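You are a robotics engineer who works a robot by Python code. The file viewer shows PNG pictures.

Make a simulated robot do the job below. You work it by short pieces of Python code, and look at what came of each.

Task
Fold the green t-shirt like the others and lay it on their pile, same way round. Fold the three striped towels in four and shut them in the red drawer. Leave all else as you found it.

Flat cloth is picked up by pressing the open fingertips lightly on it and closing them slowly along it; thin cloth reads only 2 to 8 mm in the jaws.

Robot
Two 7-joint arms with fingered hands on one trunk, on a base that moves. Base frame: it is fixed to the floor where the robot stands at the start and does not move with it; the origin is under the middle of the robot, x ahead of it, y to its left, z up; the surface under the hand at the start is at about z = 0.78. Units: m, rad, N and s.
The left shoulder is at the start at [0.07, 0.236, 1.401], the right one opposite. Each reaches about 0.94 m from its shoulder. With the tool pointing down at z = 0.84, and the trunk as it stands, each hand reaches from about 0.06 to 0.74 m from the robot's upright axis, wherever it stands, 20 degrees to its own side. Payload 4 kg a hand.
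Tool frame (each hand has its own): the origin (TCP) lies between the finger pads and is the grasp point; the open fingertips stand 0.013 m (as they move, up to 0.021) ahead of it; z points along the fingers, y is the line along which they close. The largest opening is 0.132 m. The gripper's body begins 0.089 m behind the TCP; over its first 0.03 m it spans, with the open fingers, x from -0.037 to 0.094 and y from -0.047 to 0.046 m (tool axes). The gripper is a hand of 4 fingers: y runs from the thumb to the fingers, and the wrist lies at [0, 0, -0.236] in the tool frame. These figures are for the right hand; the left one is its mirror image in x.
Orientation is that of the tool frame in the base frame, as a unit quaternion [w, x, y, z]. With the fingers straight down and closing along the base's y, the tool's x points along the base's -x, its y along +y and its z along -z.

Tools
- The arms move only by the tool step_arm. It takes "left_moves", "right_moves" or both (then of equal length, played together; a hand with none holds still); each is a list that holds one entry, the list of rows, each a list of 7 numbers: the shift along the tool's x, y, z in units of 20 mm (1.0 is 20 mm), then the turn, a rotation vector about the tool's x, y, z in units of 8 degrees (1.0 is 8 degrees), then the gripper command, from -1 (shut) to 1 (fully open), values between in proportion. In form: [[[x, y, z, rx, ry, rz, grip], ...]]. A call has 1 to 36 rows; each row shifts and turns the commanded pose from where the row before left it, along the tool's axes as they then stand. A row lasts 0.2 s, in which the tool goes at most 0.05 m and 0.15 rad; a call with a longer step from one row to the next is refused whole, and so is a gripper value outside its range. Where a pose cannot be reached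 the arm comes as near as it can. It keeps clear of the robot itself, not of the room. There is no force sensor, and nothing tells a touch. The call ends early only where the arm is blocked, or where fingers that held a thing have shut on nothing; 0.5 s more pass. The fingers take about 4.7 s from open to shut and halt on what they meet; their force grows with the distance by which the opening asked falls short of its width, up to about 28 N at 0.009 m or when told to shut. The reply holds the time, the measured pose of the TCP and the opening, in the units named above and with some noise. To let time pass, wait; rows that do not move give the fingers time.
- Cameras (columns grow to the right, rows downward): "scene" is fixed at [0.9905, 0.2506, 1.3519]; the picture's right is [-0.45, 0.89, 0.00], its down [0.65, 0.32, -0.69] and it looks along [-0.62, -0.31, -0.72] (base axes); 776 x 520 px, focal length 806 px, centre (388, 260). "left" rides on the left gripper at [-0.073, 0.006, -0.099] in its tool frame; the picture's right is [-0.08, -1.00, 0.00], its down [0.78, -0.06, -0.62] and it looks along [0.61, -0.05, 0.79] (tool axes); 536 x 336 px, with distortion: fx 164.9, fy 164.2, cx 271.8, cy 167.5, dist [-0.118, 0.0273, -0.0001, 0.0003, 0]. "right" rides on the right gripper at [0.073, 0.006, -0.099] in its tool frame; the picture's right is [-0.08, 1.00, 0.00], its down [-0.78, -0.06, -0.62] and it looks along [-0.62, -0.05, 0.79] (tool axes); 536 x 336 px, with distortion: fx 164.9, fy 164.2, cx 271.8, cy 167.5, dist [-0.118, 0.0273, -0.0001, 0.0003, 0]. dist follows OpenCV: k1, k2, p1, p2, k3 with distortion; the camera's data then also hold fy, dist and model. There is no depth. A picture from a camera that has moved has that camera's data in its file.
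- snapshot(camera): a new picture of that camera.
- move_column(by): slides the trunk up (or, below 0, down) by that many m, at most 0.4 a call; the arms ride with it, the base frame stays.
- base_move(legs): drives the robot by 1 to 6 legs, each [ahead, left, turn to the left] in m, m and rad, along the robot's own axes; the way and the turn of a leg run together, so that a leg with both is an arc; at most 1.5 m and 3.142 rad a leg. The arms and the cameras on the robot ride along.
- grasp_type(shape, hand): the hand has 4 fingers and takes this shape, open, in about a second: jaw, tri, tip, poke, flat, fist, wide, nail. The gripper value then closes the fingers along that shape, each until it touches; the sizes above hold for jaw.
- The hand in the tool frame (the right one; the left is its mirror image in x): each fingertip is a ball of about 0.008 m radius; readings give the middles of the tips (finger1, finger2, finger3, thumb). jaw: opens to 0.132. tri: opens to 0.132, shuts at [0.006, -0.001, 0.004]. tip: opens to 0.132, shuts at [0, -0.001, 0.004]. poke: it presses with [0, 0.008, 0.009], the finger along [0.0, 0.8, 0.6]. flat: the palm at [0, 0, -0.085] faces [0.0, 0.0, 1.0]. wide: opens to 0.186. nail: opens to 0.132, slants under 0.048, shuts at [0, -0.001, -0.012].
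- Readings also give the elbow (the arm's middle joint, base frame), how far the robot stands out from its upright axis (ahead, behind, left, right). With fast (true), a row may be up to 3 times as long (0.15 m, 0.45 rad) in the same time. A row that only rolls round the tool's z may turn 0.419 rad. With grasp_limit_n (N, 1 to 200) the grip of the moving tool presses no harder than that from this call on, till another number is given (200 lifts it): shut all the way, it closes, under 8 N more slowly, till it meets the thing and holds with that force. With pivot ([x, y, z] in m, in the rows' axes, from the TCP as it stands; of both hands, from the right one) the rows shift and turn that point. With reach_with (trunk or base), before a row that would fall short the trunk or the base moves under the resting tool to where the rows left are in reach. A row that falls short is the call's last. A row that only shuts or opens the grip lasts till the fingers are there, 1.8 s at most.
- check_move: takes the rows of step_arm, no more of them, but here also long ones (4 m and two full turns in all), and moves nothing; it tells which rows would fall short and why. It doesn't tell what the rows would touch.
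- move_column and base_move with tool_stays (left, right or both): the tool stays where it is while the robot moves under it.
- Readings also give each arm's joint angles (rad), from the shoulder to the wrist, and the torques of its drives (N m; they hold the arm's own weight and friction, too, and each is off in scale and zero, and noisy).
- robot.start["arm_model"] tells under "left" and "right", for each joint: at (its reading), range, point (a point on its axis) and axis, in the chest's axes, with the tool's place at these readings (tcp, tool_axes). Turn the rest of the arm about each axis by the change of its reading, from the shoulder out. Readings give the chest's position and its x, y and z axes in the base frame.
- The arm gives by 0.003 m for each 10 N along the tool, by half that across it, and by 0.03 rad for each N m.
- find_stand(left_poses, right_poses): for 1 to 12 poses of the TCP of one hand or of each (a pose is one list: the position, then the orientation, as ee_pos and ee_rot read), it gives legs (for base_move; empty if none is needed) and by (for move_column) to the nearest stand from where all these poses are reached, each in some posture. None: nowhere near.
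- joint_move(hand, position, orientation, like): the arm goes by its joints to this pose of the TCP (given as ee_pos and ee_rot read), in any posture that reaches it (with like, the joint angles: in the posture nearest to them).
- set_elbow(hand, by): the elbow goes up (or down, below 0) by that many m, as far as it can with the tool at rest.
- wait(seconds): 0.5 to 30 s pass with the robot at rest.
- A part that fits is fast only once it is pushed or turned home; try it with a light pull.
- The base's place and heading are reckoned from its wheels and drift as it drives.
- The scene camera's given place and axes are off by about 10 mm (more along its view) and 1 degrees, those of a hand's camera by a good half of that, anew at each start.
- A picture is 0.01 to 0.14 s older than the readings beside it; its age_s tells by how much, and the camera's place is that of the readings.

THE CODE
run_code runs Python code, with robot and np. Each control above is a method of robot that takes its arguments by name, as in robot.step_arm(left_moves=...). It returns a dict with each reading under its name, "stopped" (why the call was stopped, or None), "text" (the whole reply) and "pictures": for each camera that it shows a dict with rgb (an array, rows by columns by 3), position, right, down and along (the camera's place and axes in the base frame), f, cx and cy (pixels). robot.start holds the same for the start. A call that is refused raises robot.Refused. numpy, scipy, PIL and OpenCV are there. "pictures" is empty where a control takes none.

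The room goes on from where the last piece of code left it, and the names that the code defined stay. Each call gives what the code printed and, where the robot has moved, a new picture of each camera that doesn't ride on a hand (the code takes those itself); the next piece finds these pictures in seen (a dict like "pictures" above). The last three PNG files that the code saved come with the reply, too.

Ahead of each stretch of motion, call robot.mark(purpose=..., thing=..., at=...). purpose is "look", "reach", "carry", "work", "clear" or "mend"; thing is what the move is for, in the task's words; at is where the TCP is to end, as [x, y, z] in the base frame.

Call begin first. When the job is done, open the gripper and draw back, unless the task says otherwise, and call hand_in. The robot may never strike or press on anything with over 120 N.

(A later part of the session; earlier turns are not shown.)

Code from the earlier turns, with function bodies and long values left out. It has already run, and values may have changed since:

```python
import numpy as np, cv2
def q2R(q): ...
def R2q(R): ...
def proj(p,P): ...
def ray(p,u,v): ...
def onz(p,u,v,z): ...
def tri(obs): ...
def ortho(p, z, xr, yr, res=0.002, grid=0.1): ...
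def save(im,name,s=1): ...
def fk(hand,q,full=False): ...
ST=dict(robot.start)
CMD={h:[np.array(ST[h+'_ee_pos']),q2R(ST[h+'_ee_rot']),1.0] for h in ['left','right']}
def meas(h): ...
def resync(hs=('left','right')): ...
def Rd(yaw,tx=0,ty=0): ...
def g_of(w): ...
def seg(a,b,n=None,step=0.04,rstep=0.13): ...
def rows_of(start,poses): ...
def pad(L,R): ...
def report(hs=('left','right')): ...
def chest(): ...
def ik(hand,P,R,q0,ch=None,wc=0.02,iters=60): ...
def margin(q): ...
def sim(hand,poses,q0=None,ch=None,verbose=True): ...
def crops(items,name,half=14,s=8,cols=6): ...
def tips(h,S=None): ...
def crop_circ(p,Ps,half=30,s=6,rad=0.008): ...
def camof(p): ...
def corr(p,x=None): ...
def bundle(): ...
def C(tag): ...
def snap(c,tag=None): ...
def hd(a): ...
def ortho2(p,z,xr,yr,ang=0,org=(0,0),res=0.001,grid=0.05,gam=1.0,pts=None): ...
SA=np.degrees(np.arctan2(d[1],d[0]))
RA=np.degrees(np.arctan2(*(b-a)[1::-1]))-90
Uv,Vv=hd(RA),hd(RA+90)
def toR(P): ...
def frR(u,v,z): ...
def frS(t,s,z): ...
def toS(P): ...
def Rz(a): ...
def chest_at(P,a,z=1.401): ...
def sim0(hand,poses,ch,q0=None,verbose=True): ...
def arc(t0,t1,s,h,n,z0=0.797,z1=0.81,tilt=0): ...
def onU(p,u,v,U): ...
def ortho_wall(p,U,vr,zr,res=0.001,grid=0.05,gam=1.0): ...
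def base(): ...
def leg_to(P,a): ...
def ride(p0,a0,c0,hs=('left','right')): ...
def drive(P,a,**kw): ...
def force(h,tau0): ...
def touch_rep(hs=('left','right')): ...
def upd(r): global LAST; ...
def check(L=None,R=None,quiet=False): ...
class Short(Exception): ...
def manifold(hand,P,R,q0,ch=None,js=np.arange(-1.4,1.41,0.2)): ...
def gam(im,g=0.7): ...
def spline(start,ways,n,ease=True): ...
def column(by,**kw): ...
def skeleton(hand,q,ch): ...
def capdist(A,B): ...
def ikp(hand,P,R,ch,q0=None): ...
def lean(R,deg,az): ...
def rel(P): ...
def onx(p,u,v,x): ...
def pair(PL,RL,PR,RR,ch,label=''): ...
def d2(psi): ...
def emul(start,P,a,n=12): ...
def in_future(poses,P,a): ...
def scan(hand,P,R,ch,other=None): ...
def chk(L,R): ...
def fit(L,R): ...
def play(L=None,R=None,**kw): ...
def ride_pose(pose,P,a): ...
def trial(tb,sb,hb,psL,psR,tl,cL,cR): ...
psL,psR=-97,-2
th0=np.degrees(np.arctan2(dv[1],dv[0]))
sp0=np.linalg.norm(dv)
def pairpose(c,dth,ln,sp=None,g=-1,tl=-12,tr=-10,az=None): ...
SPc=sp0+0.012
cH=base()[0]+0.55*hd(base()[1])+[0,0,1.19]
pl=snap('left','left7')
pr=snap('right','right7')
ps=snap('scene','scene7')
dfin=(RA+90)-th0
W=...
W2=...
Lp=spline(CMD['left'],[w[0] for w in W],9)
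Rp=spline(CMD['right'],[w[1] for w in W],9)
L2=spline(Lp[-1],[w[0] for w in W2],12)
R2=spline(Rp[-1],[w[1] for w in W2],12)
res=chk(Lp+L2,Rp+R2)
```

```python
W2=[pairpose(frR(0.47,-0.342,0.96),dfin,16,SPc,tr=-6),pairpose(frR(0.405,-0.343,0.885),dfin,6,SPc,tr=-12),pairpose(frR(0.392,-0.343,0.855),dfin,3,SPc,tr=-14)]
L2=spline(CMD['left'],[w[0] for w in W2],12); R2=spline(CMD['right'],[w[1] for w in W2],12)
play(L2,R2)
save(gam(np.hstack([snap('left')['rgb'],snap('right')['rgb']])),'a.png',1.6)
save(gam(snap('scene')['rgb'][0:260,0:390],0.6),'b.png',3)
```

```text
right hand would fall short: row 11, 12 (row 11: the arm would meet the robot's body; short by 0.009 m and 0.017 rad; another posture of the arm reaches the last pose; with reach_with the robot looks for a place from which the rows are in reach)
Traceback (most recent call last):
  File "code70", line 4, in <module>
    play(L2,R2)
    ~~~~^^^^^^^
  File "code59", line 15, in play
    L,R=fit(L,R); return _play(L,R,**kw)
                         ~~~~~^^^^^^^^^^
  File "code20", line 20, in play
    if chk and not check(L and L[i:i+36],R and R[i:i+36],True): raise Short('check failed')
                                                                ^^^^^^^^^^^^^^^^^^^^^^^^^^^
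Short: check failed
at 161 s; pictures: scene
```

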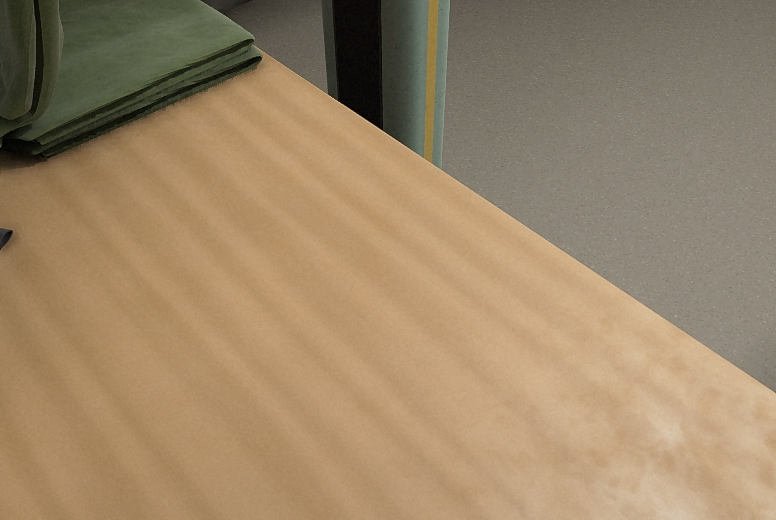

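```python
for tr_,ln_ in[(-8,3),(-4,3),(0,3),(0,0)]:
    W2=[pairpose(frR(0.47,-0.342,0.96),dfin,16,SPc,tr=-3),pairpose(frR(0.405,-0.343,0.885),dfin,6,SPc,tr=tr_),pairpose(frR(0.392,-0.343,0.855),dfin,ln_,SPc,tr=tr_)]
    L2=spline(CMD['left'],[w[0] for w in W2],12); R2=spline(CMD['right'],[w[1] for w in W2],12)
    res=chk(L2,R2); print(tr_,ln_,res)
    if not res: break
if not res:
    play(L2,R2)
    save(gam(np.hstack([snap('left')['rgb'],snap('right')['rgb']])),'a.png',1.6)
    save(gam(snap('scene')['rgb'][0:260,0:390],0.6),'b.png',3)
```

```text
-8 3 []
left [ 0.2763 -0.3758  0.8559] err mm [-0.8 -2.3  0.9] rot err deg [-0.7 -0.   0.1] w 0.0138 q [ 0.19  0.62 -1.63  2.06  0.73 -1.41  1.01]
right [ 0.2109 -0.5463  0.8569] err mm [-0.1  0.5  1.9] rot err deg [-0.  -0.1  0.2] w 0.0078 q [-0.6   0.1  -0.31  2.1  -0.19 -1.43 -1.28]
at 165 s; pictures: scene, a.png, b.png
```

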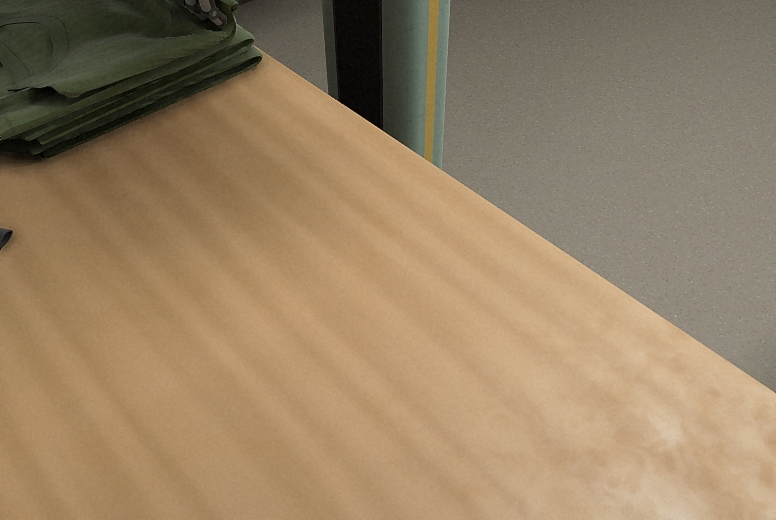

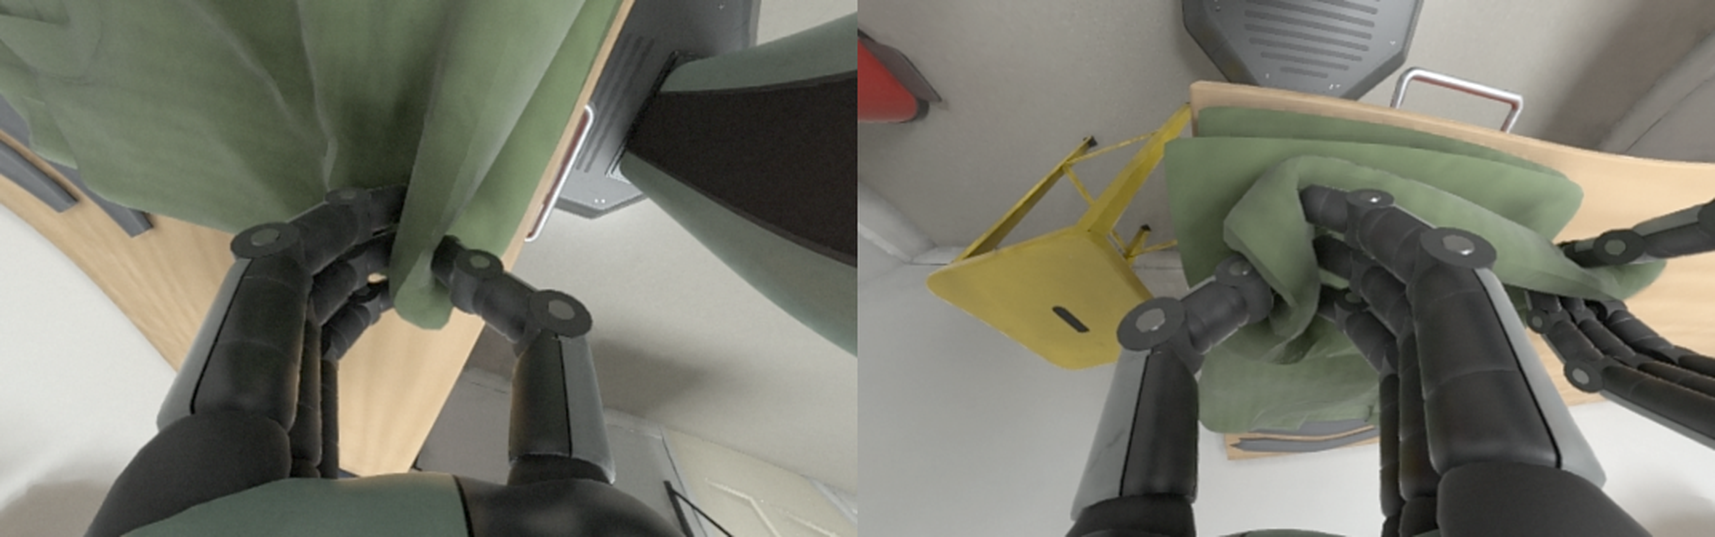

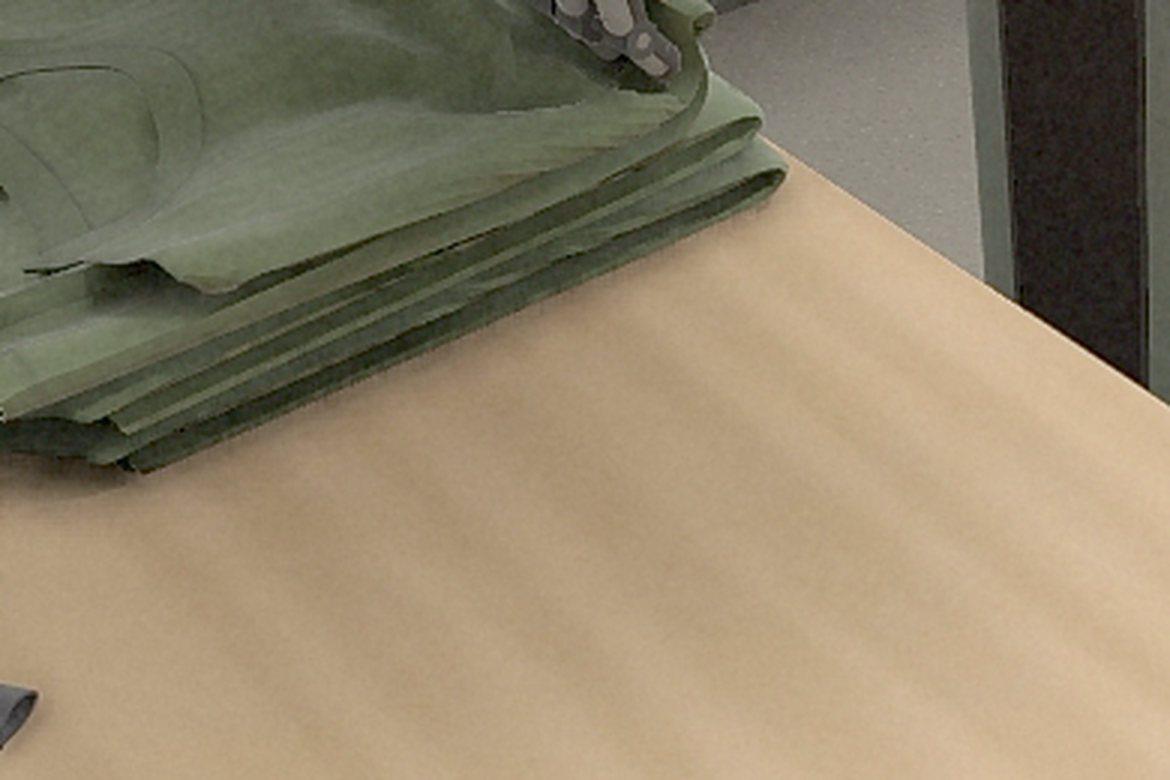

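```python
ps=snap('scene');pl=snap('left');pr=snap('right')
save(np.hstack([ortho2(p,0.84,(0.28,0.78),(-0.55,-0.12),RA,res=0.0007,gam=0.65) for p in(ps,pl,pr)]),'a.png')
```

```text
at 165 s; pictures: a.png
```

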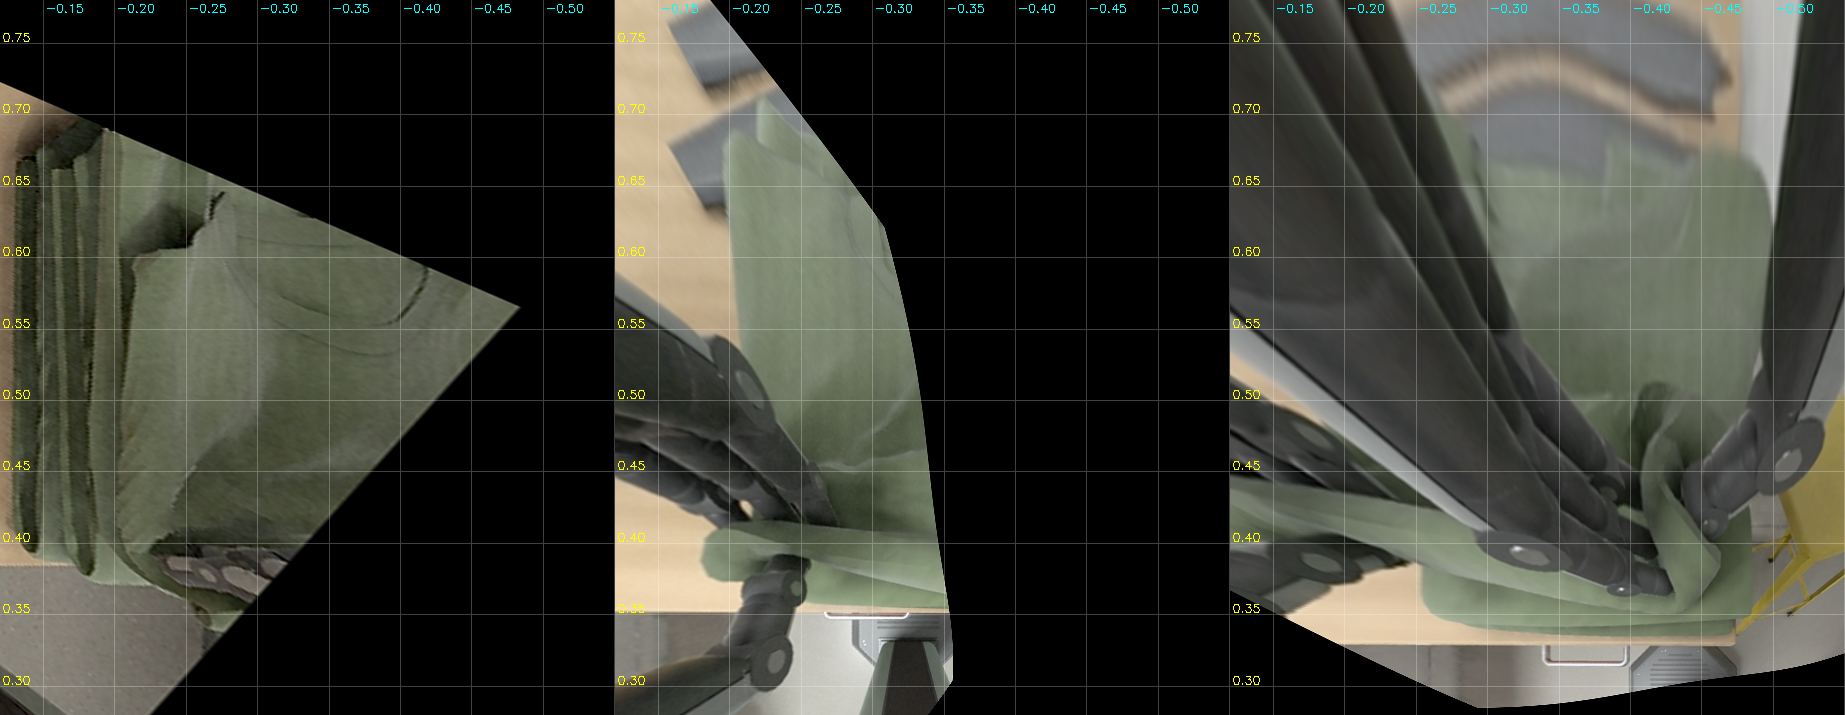

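```python
robot.mark(purpose='clear',thing='green t-shirt on its pile',at=[float(v) for v in frR(0.36,-0.25,0.93)])
g7=g_of(0.07)
l0,r0=CMD['left'],CMD['right']
L2=seg(l0,(l0[0]-0.02*Uv+[0,0,0.004],l0[1],g7),n=6); R2=seg(r0,(r0[0]-0.02*Vv+[0,0,0.004],r0[1],g7),n=6)
play(L2,R2)
ps=snap('scene');pl=snap('left');pr=snap('right')
save(gam(np.hstack([pl['rgb'],pr['rgb']])),'a.png',1.6)
save(gam(ps['rgb'][0:260,0:390],0.6),'b.png',3)
```

```text
left [ 0.258  -0.3663  0.8589] err mm [-0.4  0.1 -0.1] rot err deg [-0.4 -0.1  0. ] w 0.0698 q [ 0.32  0.62 -1.84  2.08  0.82 -1.44  1.09]
right [ 0.2037 -0.5643  0.8593] err mm [-0.2  1.2  0.3] rot err deg [-0.2  0.1  0.1] w 0.0696 q [-0.64  0.03 -0.21  2.12 -0.24 -1.44 -1.36]
at 167 s; pictures: scene, a.png, b.png
```

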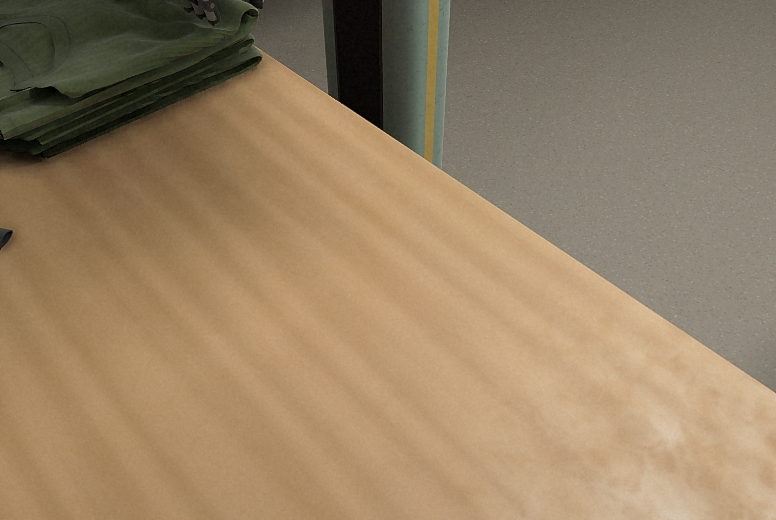

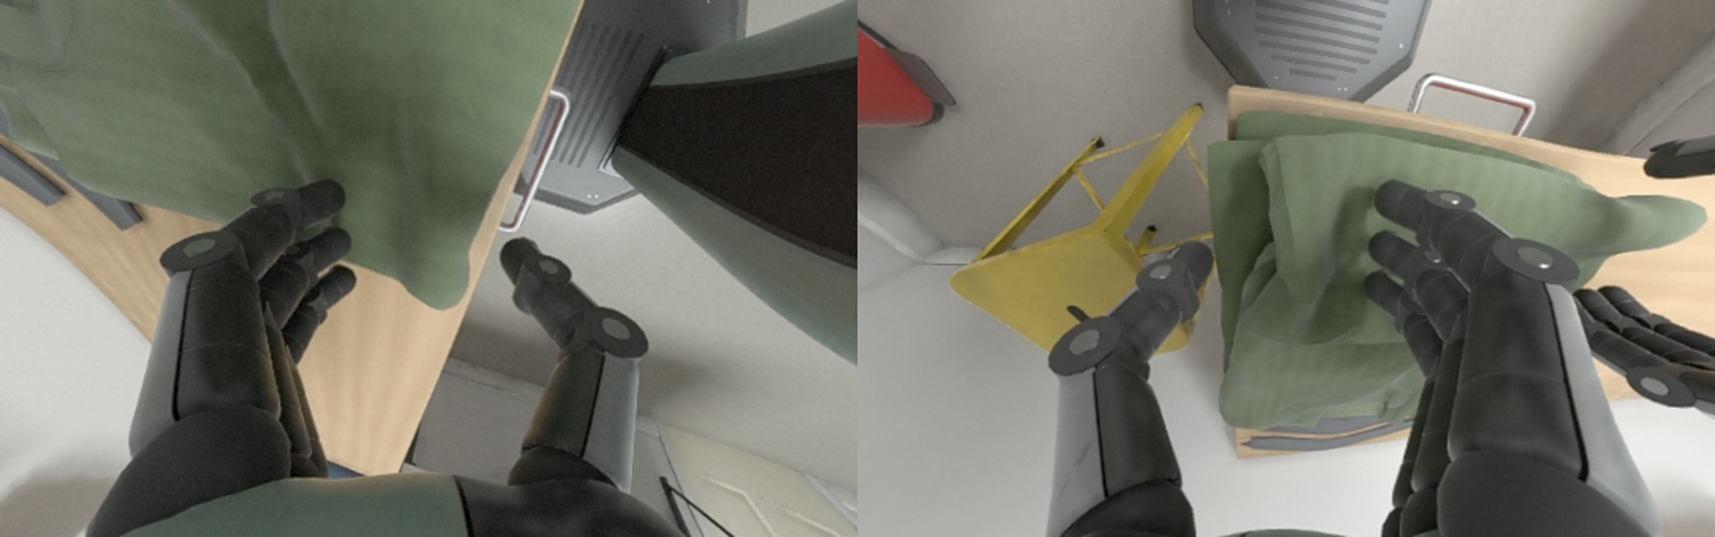

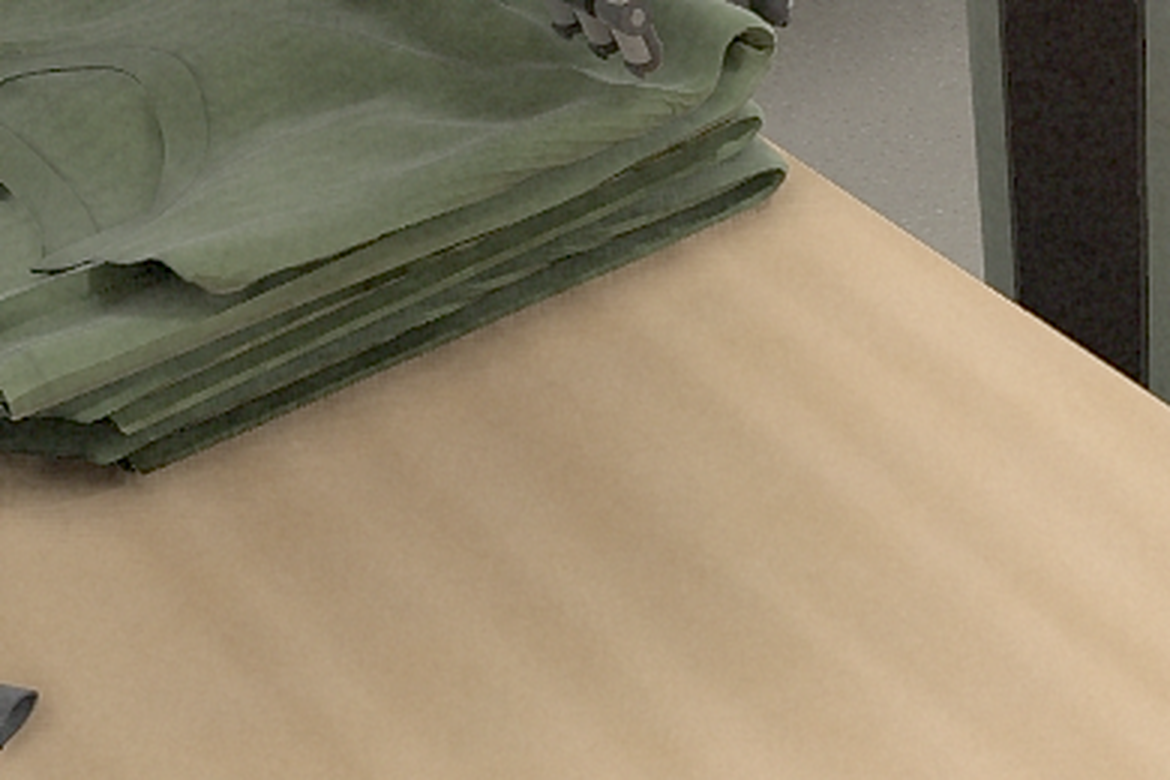

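```python
robot.mark(purpose='reach',thing='green t-shirt, even the collar with the hem',at=[float(v) for v in frR(0.58,-0.25,0.86)])
l0,r0=CMD['left'],CMD['right']
L2=spline(l0,[(l0[0]+[0,0,0.05],l0[1],g7),(frR(0.52,-0.215,0.96),Rd(RA,-12),g7)],13)
R2=spline(r0,[(r0[0]+[0,0,0.05],Rd(RA+70,-8),g7),(frR(0.52,-0.47,0.96),Rd(RA,-12),g7)],13)
play(L2,R2)
ps=snap('scene');pl=snap('left');pr=snap('right')
save(gam(np.hstack([pl['rgb'],pr['rgb']])),'a.png',1.6)
save(np.hstack([ortho2(p,0.845,(0.28,0.78),(-0.55,-0.12),RA,res=0.0007,gam=0.65) for p in(ps,pl,pr)]),'b.png')
save(gam(ps['rgb'][0:260,0:390],0.6),'c.png',3)
```

```text
left [ 0.4085 -0.3865  0.9597] err mm [-0.8 -0.3 -0.3] rot err deg [-0.2  0.2 -0.2] w 0.0699 q [ 0.22  0.54 -1.19  2.16  1.2  -1.79  0.05]
right [ 0.3186 -0.6231  0.9605] err mm [0.2 1.3 0.5] rot err deg [ 0.2 -0.1 -0.2] w 0.0697 q [-0.21  0.34 -0.58  2.22  0.31 -1.69  0.36]
at 172 s; pictures: scene, a.png, b.png, c.png
```

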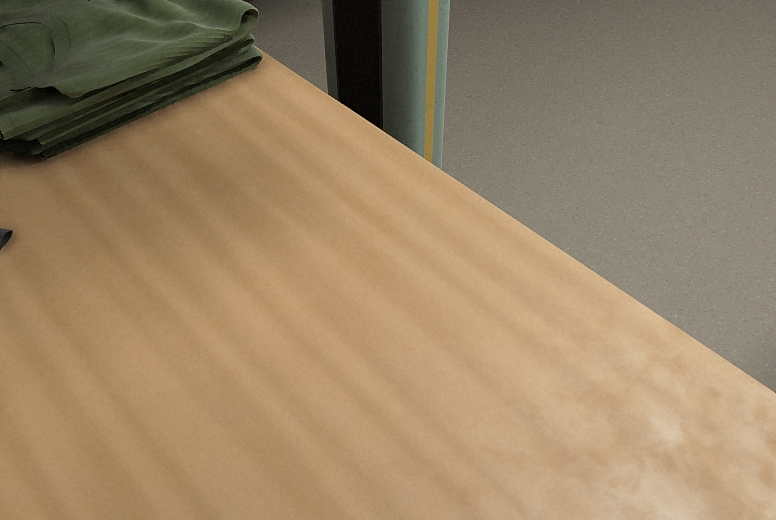

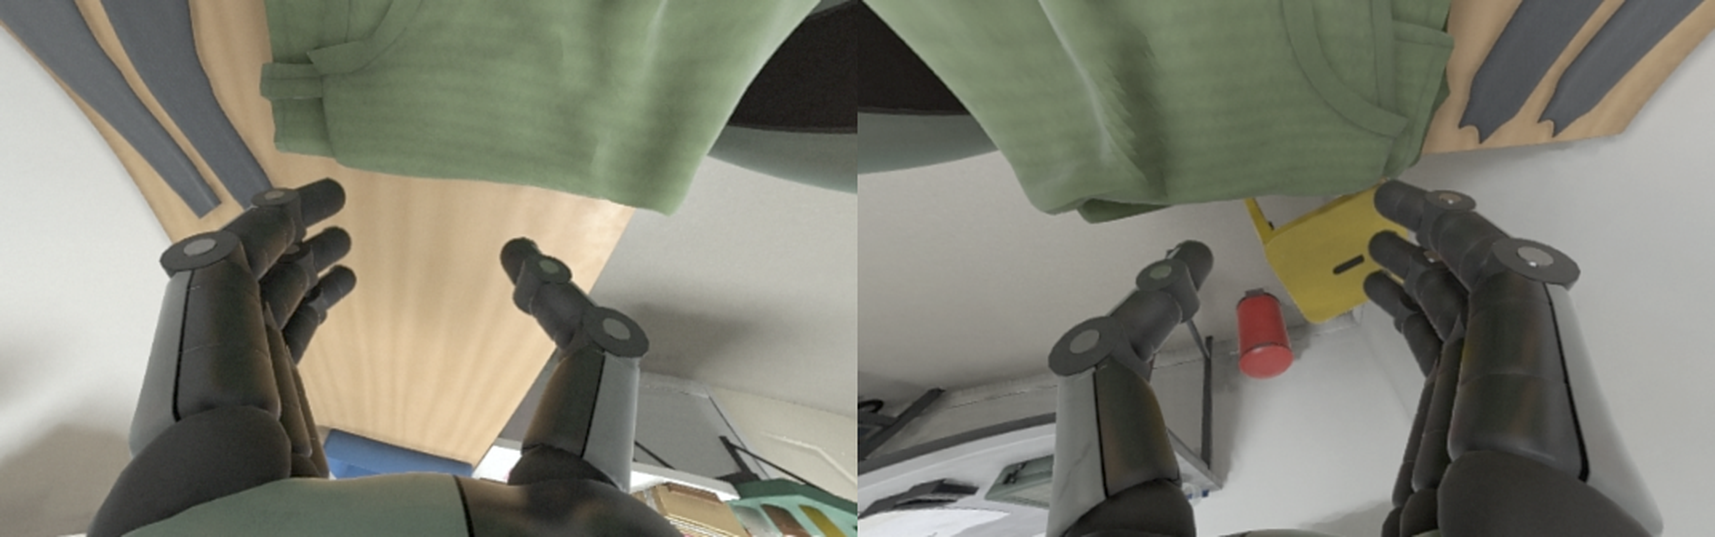

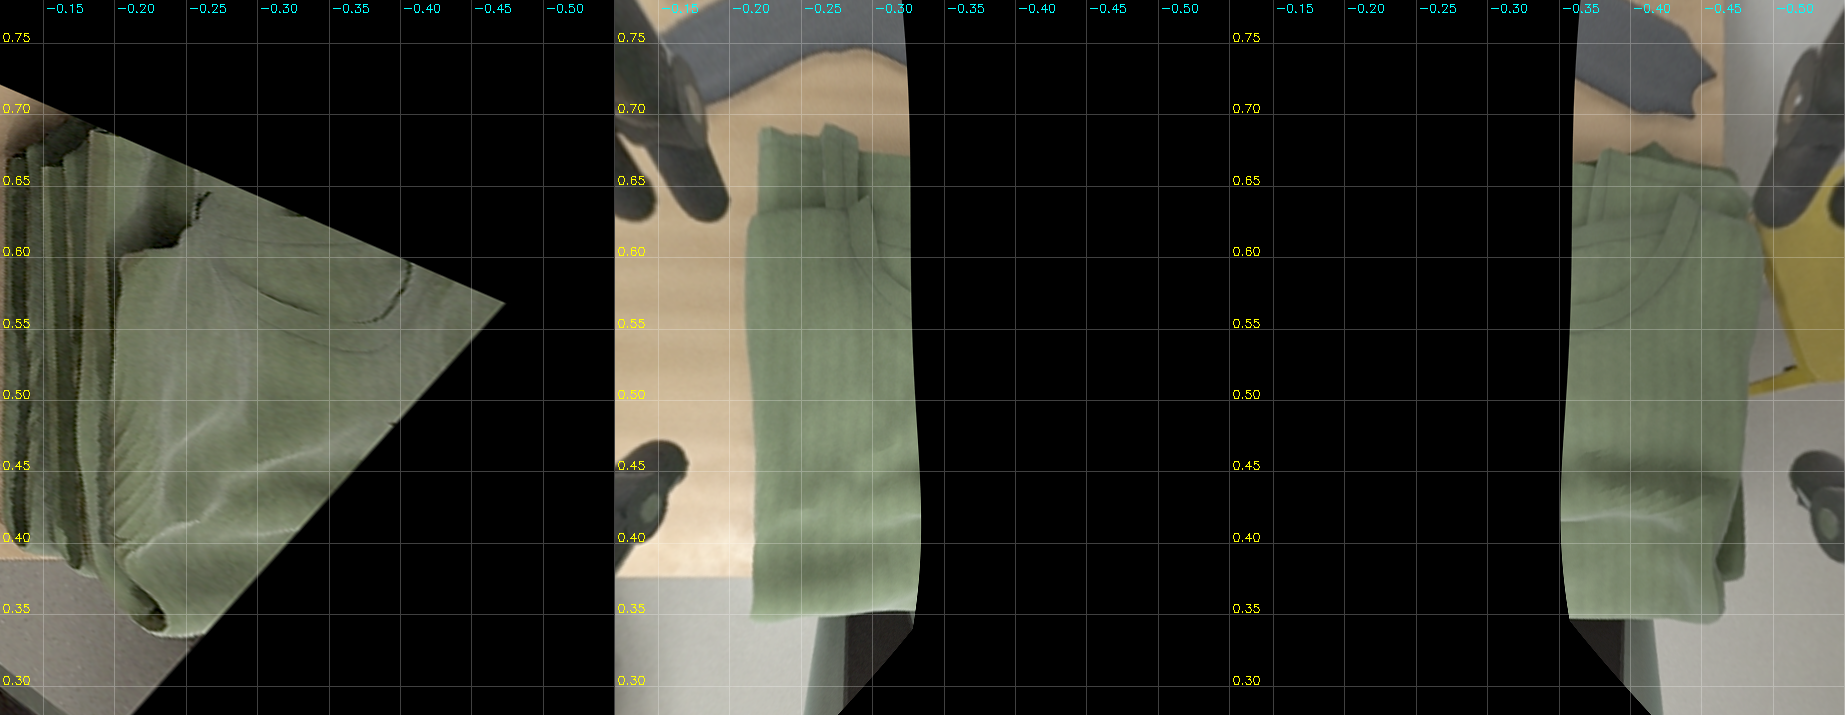

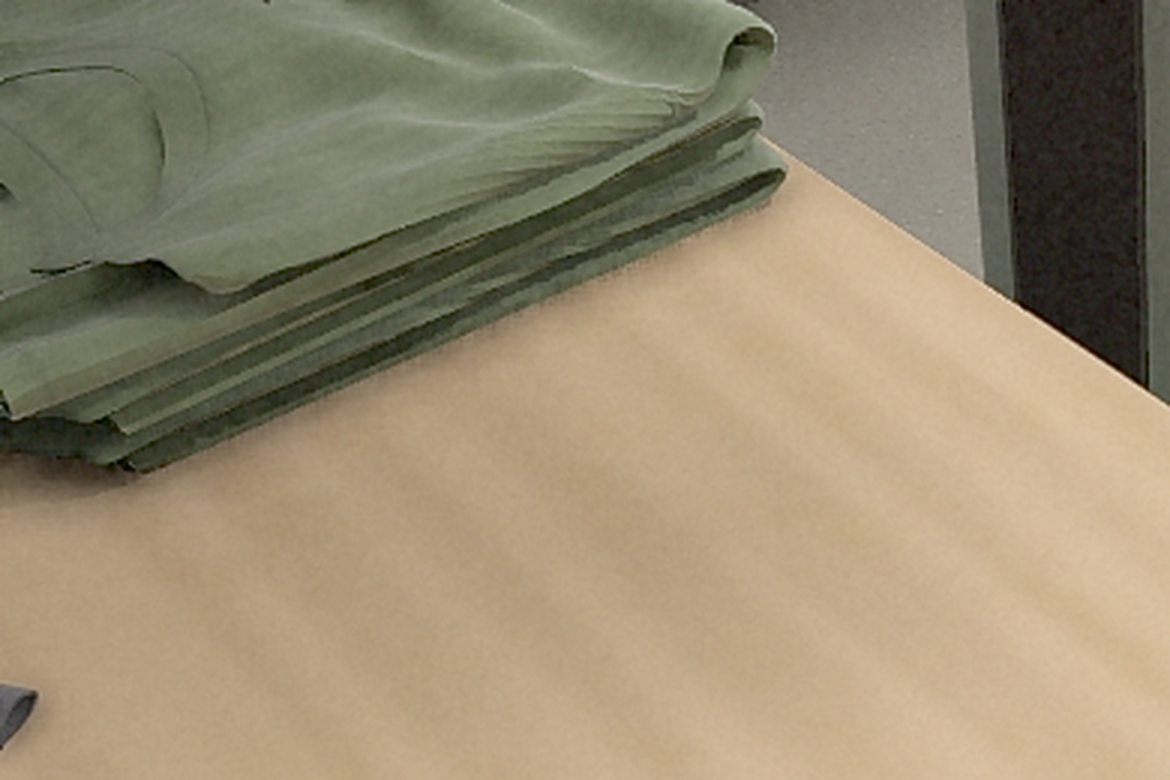

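```python
X,e=tri([(ps,10,90),(pl,193,33)]); print(toR(X),e)
g5=g_of(0.05)
T0={h:np.array(ST[h+'_joint torques']) for h in['left','right']}
L2=spline(CMD['left'],[(frR(0.545,-0.252,0.88),Rd(RA,-2),g5),(frR(0.545,-0.252,0.857),Rd(RA,-2),g5)],8)
R2=spline(CMD['right'],[(frR(0.545,-0.448,0.88),Rd(RA,-2),g5),(frR(0.545,-0.448,0.857),Rd(RA,-2),g5)],8)
print(chk(L2,R2))
```

```text
[ 0.644 -0.294  0.832] [array([-5. , -1.6]), array([4.4, 2.6])]
[]
at 172 s; pictures: scene
```

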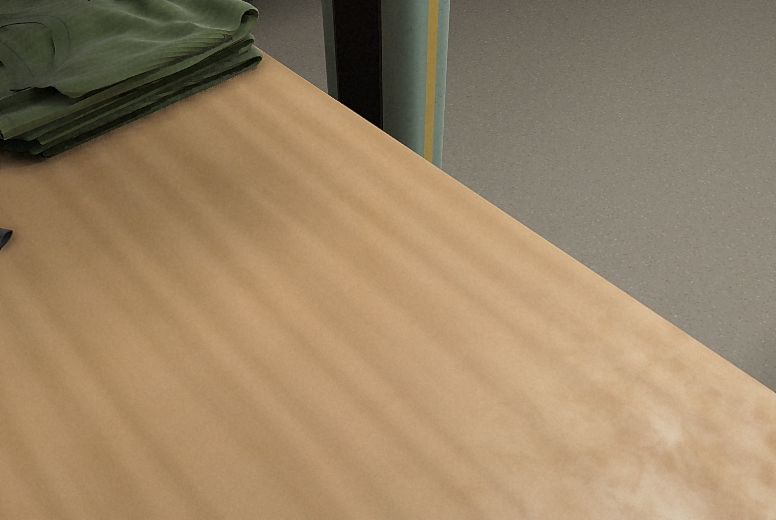

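```python
L2=spline(CMD['left'],[(frR(0.545,-0.252,0.88),Rd(RA,-2),g5),(frR(0.545,-0.252,0.853),Rd(RA,-2),g5)],8)
R2=spline(CMD['right'],[(frR(0.545,-0.448,0.88),Rd(RA,-2),g5),(frR(0.545,-0.448,0.853),Rd(RA,-2),g5)],8)
play(L2,R2); touch_rep(); s1=snap('scene')
im1=gam(np.hstack([snap('left')['rgb'][0:240,80:460],snap('right')['rgb'][0:240,80:460]]))
robot.mark(purpose='work',thing='green t-shirt, smooth the chest half toward the hem',at=[float(v) for v in frR(0.585,-0.252,0.853)])
play(seg(CMD['left'],(frR(0.56,-0.252,0.853),Rd(RA,-2),g5),n=3),seg(CMD['right'],(frR(0.56,-0.448,0.853),Rd(RA,-2),g5),n=3)); s2=snap('scene')
im2=gam(np.hstack([snap('left')['rgb'][0:240,80:460],snap('right')['rgb'][0:240,80:460]]))
save(np.vstack([im1,im2]),'a.png',2)
save(gam(np.hstack([s1['rgb'][0:180,0:280],s2['rgb'][0:180,0:280]]),0.6),'b.png',3)
```

```text
left [ 0.4191 -0.43    0.8525] err mm [-0.3 -0.3 -0.5] rot err deg [-0.4  0.  -0.2] w 0.0502 q [ 0.    0.07 -0.72  1.66  1.1  -1.61 -0.38]
right [ 0.3496 -0.612   0.8531] err mm [-0.   0.8  0.1] rot err deg [ 0.2 -0.  -0.2] w 0.0502 q [-0.14  0.09 -0.46  1.79  0.29 -1.59  0.18]
left z 0.8525 dz -0.5 F [ 0.2 14.4 11.7] w 0.0502 tips [[32.8, 5.7], [33.3, 4.4], [33.1, 4.8], [-33.9, 2.4]] tipz [0.8402 0.8413 0.8408 0.8408]
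right z 0.8531 dz 0.1 F [-7.2 -3.7  3.6] w 0.0502 tips [[32.8, 5.1], [32.5, 5.2], [33.3, 4.4], [-33.9, 2.6]] tipz [0.8412 0.841  0.8418 0.8414]
left [ 0.4328 -0.4358  0.8527] err mm [-0.7 -0.8 -0.3] rot err deg [-0.4  0.  -0.2] w 0.0502 q [ 0.02  0.04 -0.69  1.63  1.08 -1.6  -0.39]
right [ 0.3638 -0.6173  0.8531] err mm [0.2 0.8 0.1] rot err deg [ 0.2 -0.  -0.2] w 0.0502 q [-0.1   0.07 -0.44  1.75  0.28 -1.59  0.17]
at 176 s; pictures: scene, a.png, b.png
```

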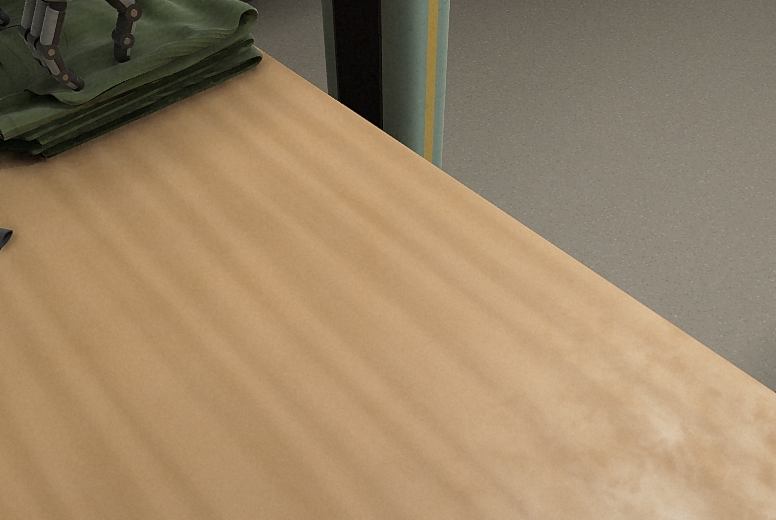

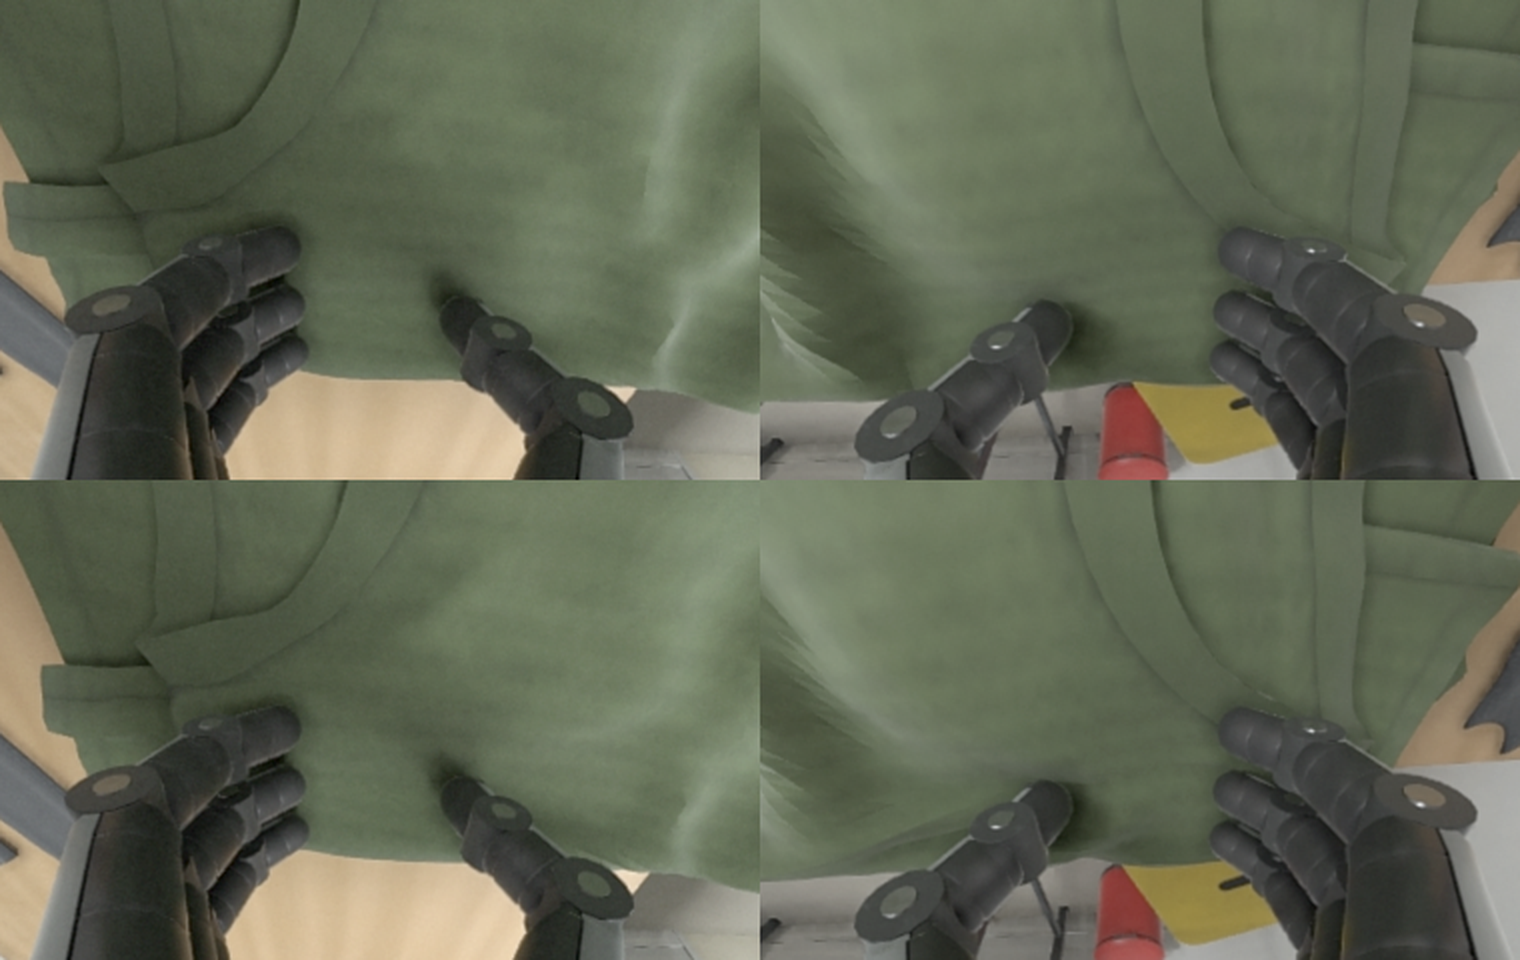

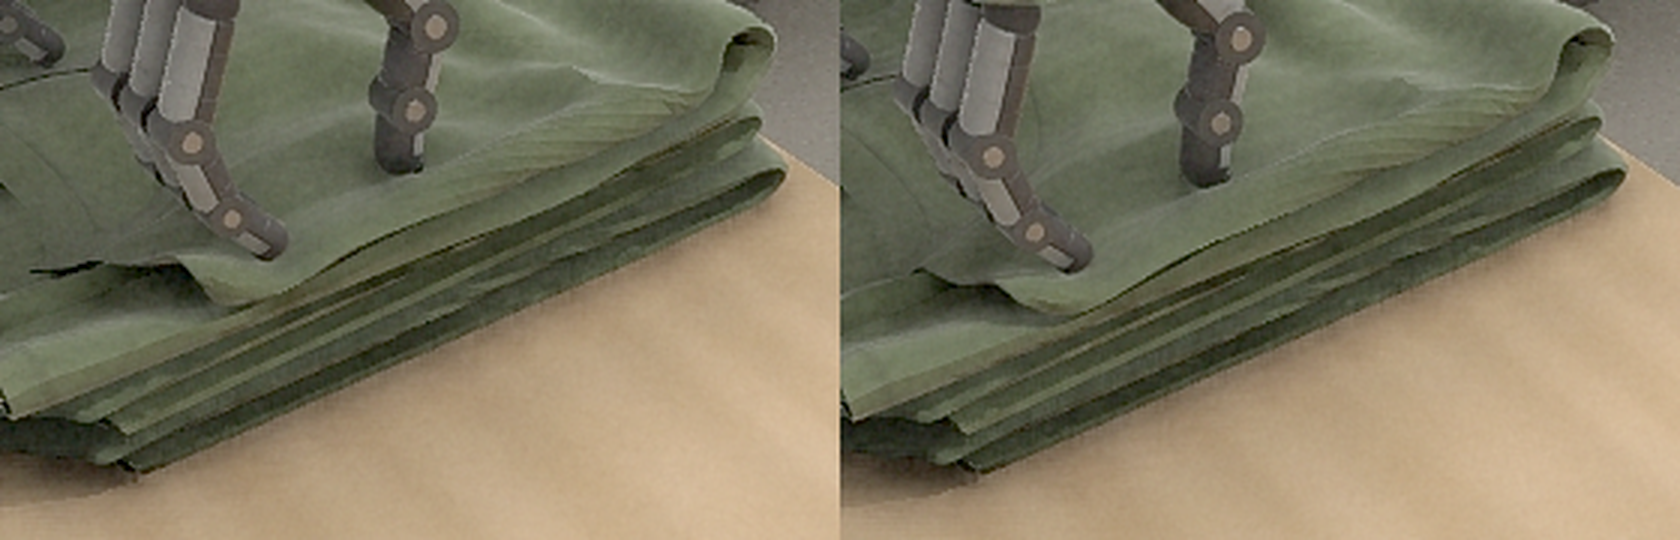

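```python
s1=snap('scene')
L2=seg(CMD['left'],(frR(0.56,-0.254,0.847),Rd(RA,-2),g5),n=1); R2=seg(CMD['right'],(frR(0.56,-0.446,0.846),Rd(RA,-2),g5),n=1)
L2+=seg(L2[-1],(frR(0.58,-0.254,0.847),Rd(RA,-2),g5),n=4); R2+=seg(R2[-1],(frR(0.58,-0.446,0.846),Rd(RA,-2),g5),n=4)
play(L2,R2); s2=snap('scene')
im2=gam(np.hstack([snap('left')['rgb'][0:240,80:460],snap('right')['rgb'][0:240,80:460]]))
save(im2,'a.png',2)
save(gam(np.hstack([s1['rgb'][0:180,0:280],s2['rgb'][0:180,0:280]]),0.6),'b.png',3)
```

```text
left [ 0.4509 -0.4449  0.8469] err mm [-0.5 -0.9 -0.1] rot err deg [-0.4  0.  -0.2] w 0.0504 q [ 0.05 -0.02 -0.61  1.55  1.03 -1.56 -0.42]
right [ 0.3829 -0.6224  0.8466] err mm [-0.1  1.   0.6] rot err deg [ 0.2 -0.  -0.2] w 0.0501 q [-0.06  0.04 -0.41  1.68  0.27 -1.57  0.15]
at 182 s; pictures: scene, a.png, b.png
```

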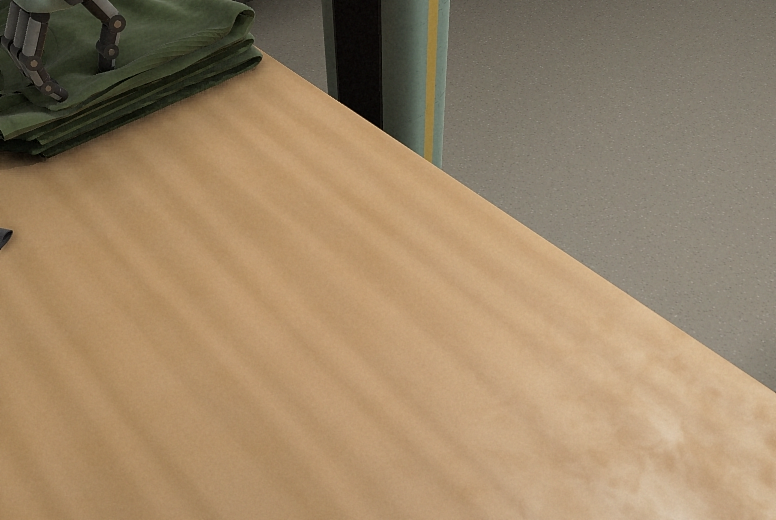

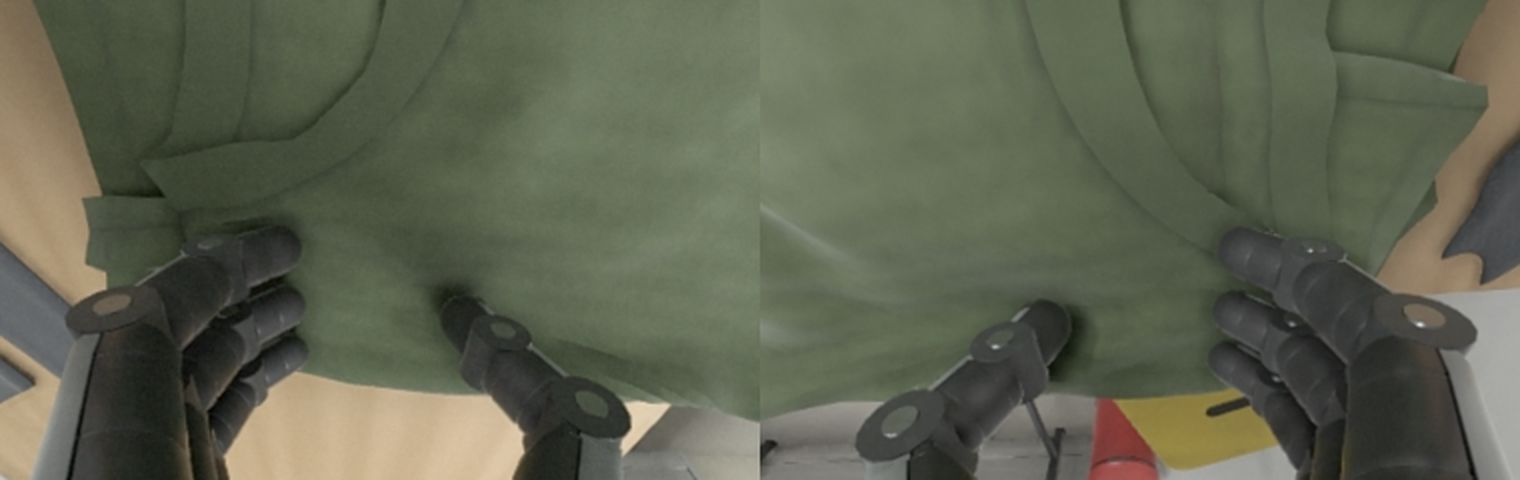

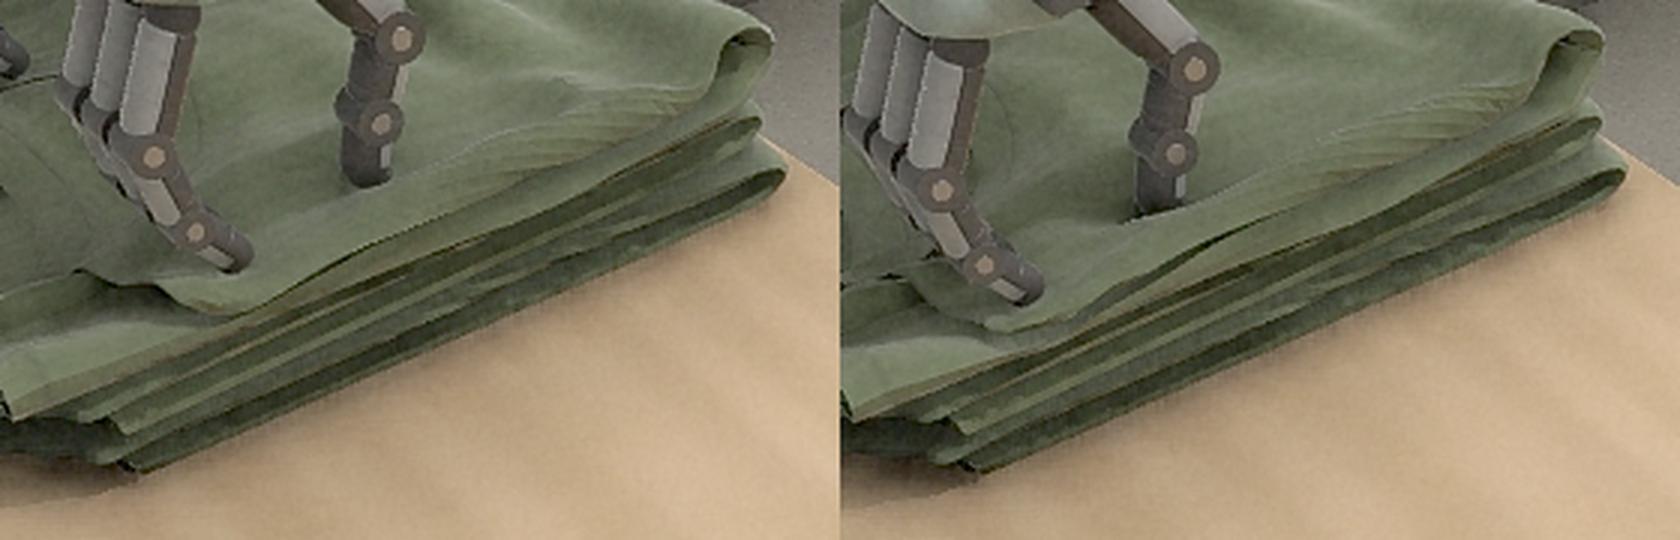

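```python
s1=snap('scene')
L2=seg(CMD['left'],(frR(0.58,-0.254,0.844),Rd(RA,-1),g5),n=1); R2=seg(CMD['right'],(frR(0.58,-0.444,0.841),Rd(RA,2),g5),n=1)
L2+=seg(L2[-1],(frR(0.603,-0.254,0.844),Rd(RA,-1),g5),n=5); R2+=seg(R2[-1],(frR(0.603,-0.444,0.841),Rd(RA,2),g5),n=5)
play(L2,R2); s2=snap('scene')
im2=gam(np.hstack([snap('left')['rgb'][0:240,80:460],snap('right')['rgb'][0:240,80:460]]))
save(im2,'a.png',2)
save(gam(np.hstack([s1['rgb'][0:180,0:280],s2['rgb'][0:180,0:280]]),0.6),'b.png',3)
```

```text
left [ 0.4721 -0.4523  0.8441] err mm [-0.8 -0.1  0.1] rot err deg [-0.1  0.  -0.2] w 0.0501 q [ 0.1  -0.06 -0.56  1.46  0.98 -1.56 -0.43]
right [ 0.4046 -0.6284  0.843 ] err mm [-0.6  1.3  2. ] rot err deg [ 0.2 -0.3 -0.2] w 0.0499 q [ 0.04 -0.02 -0.36  1.55  0.24 -1.62  0.12]
at 189 s; pictures: scene, a.png, b.png
```

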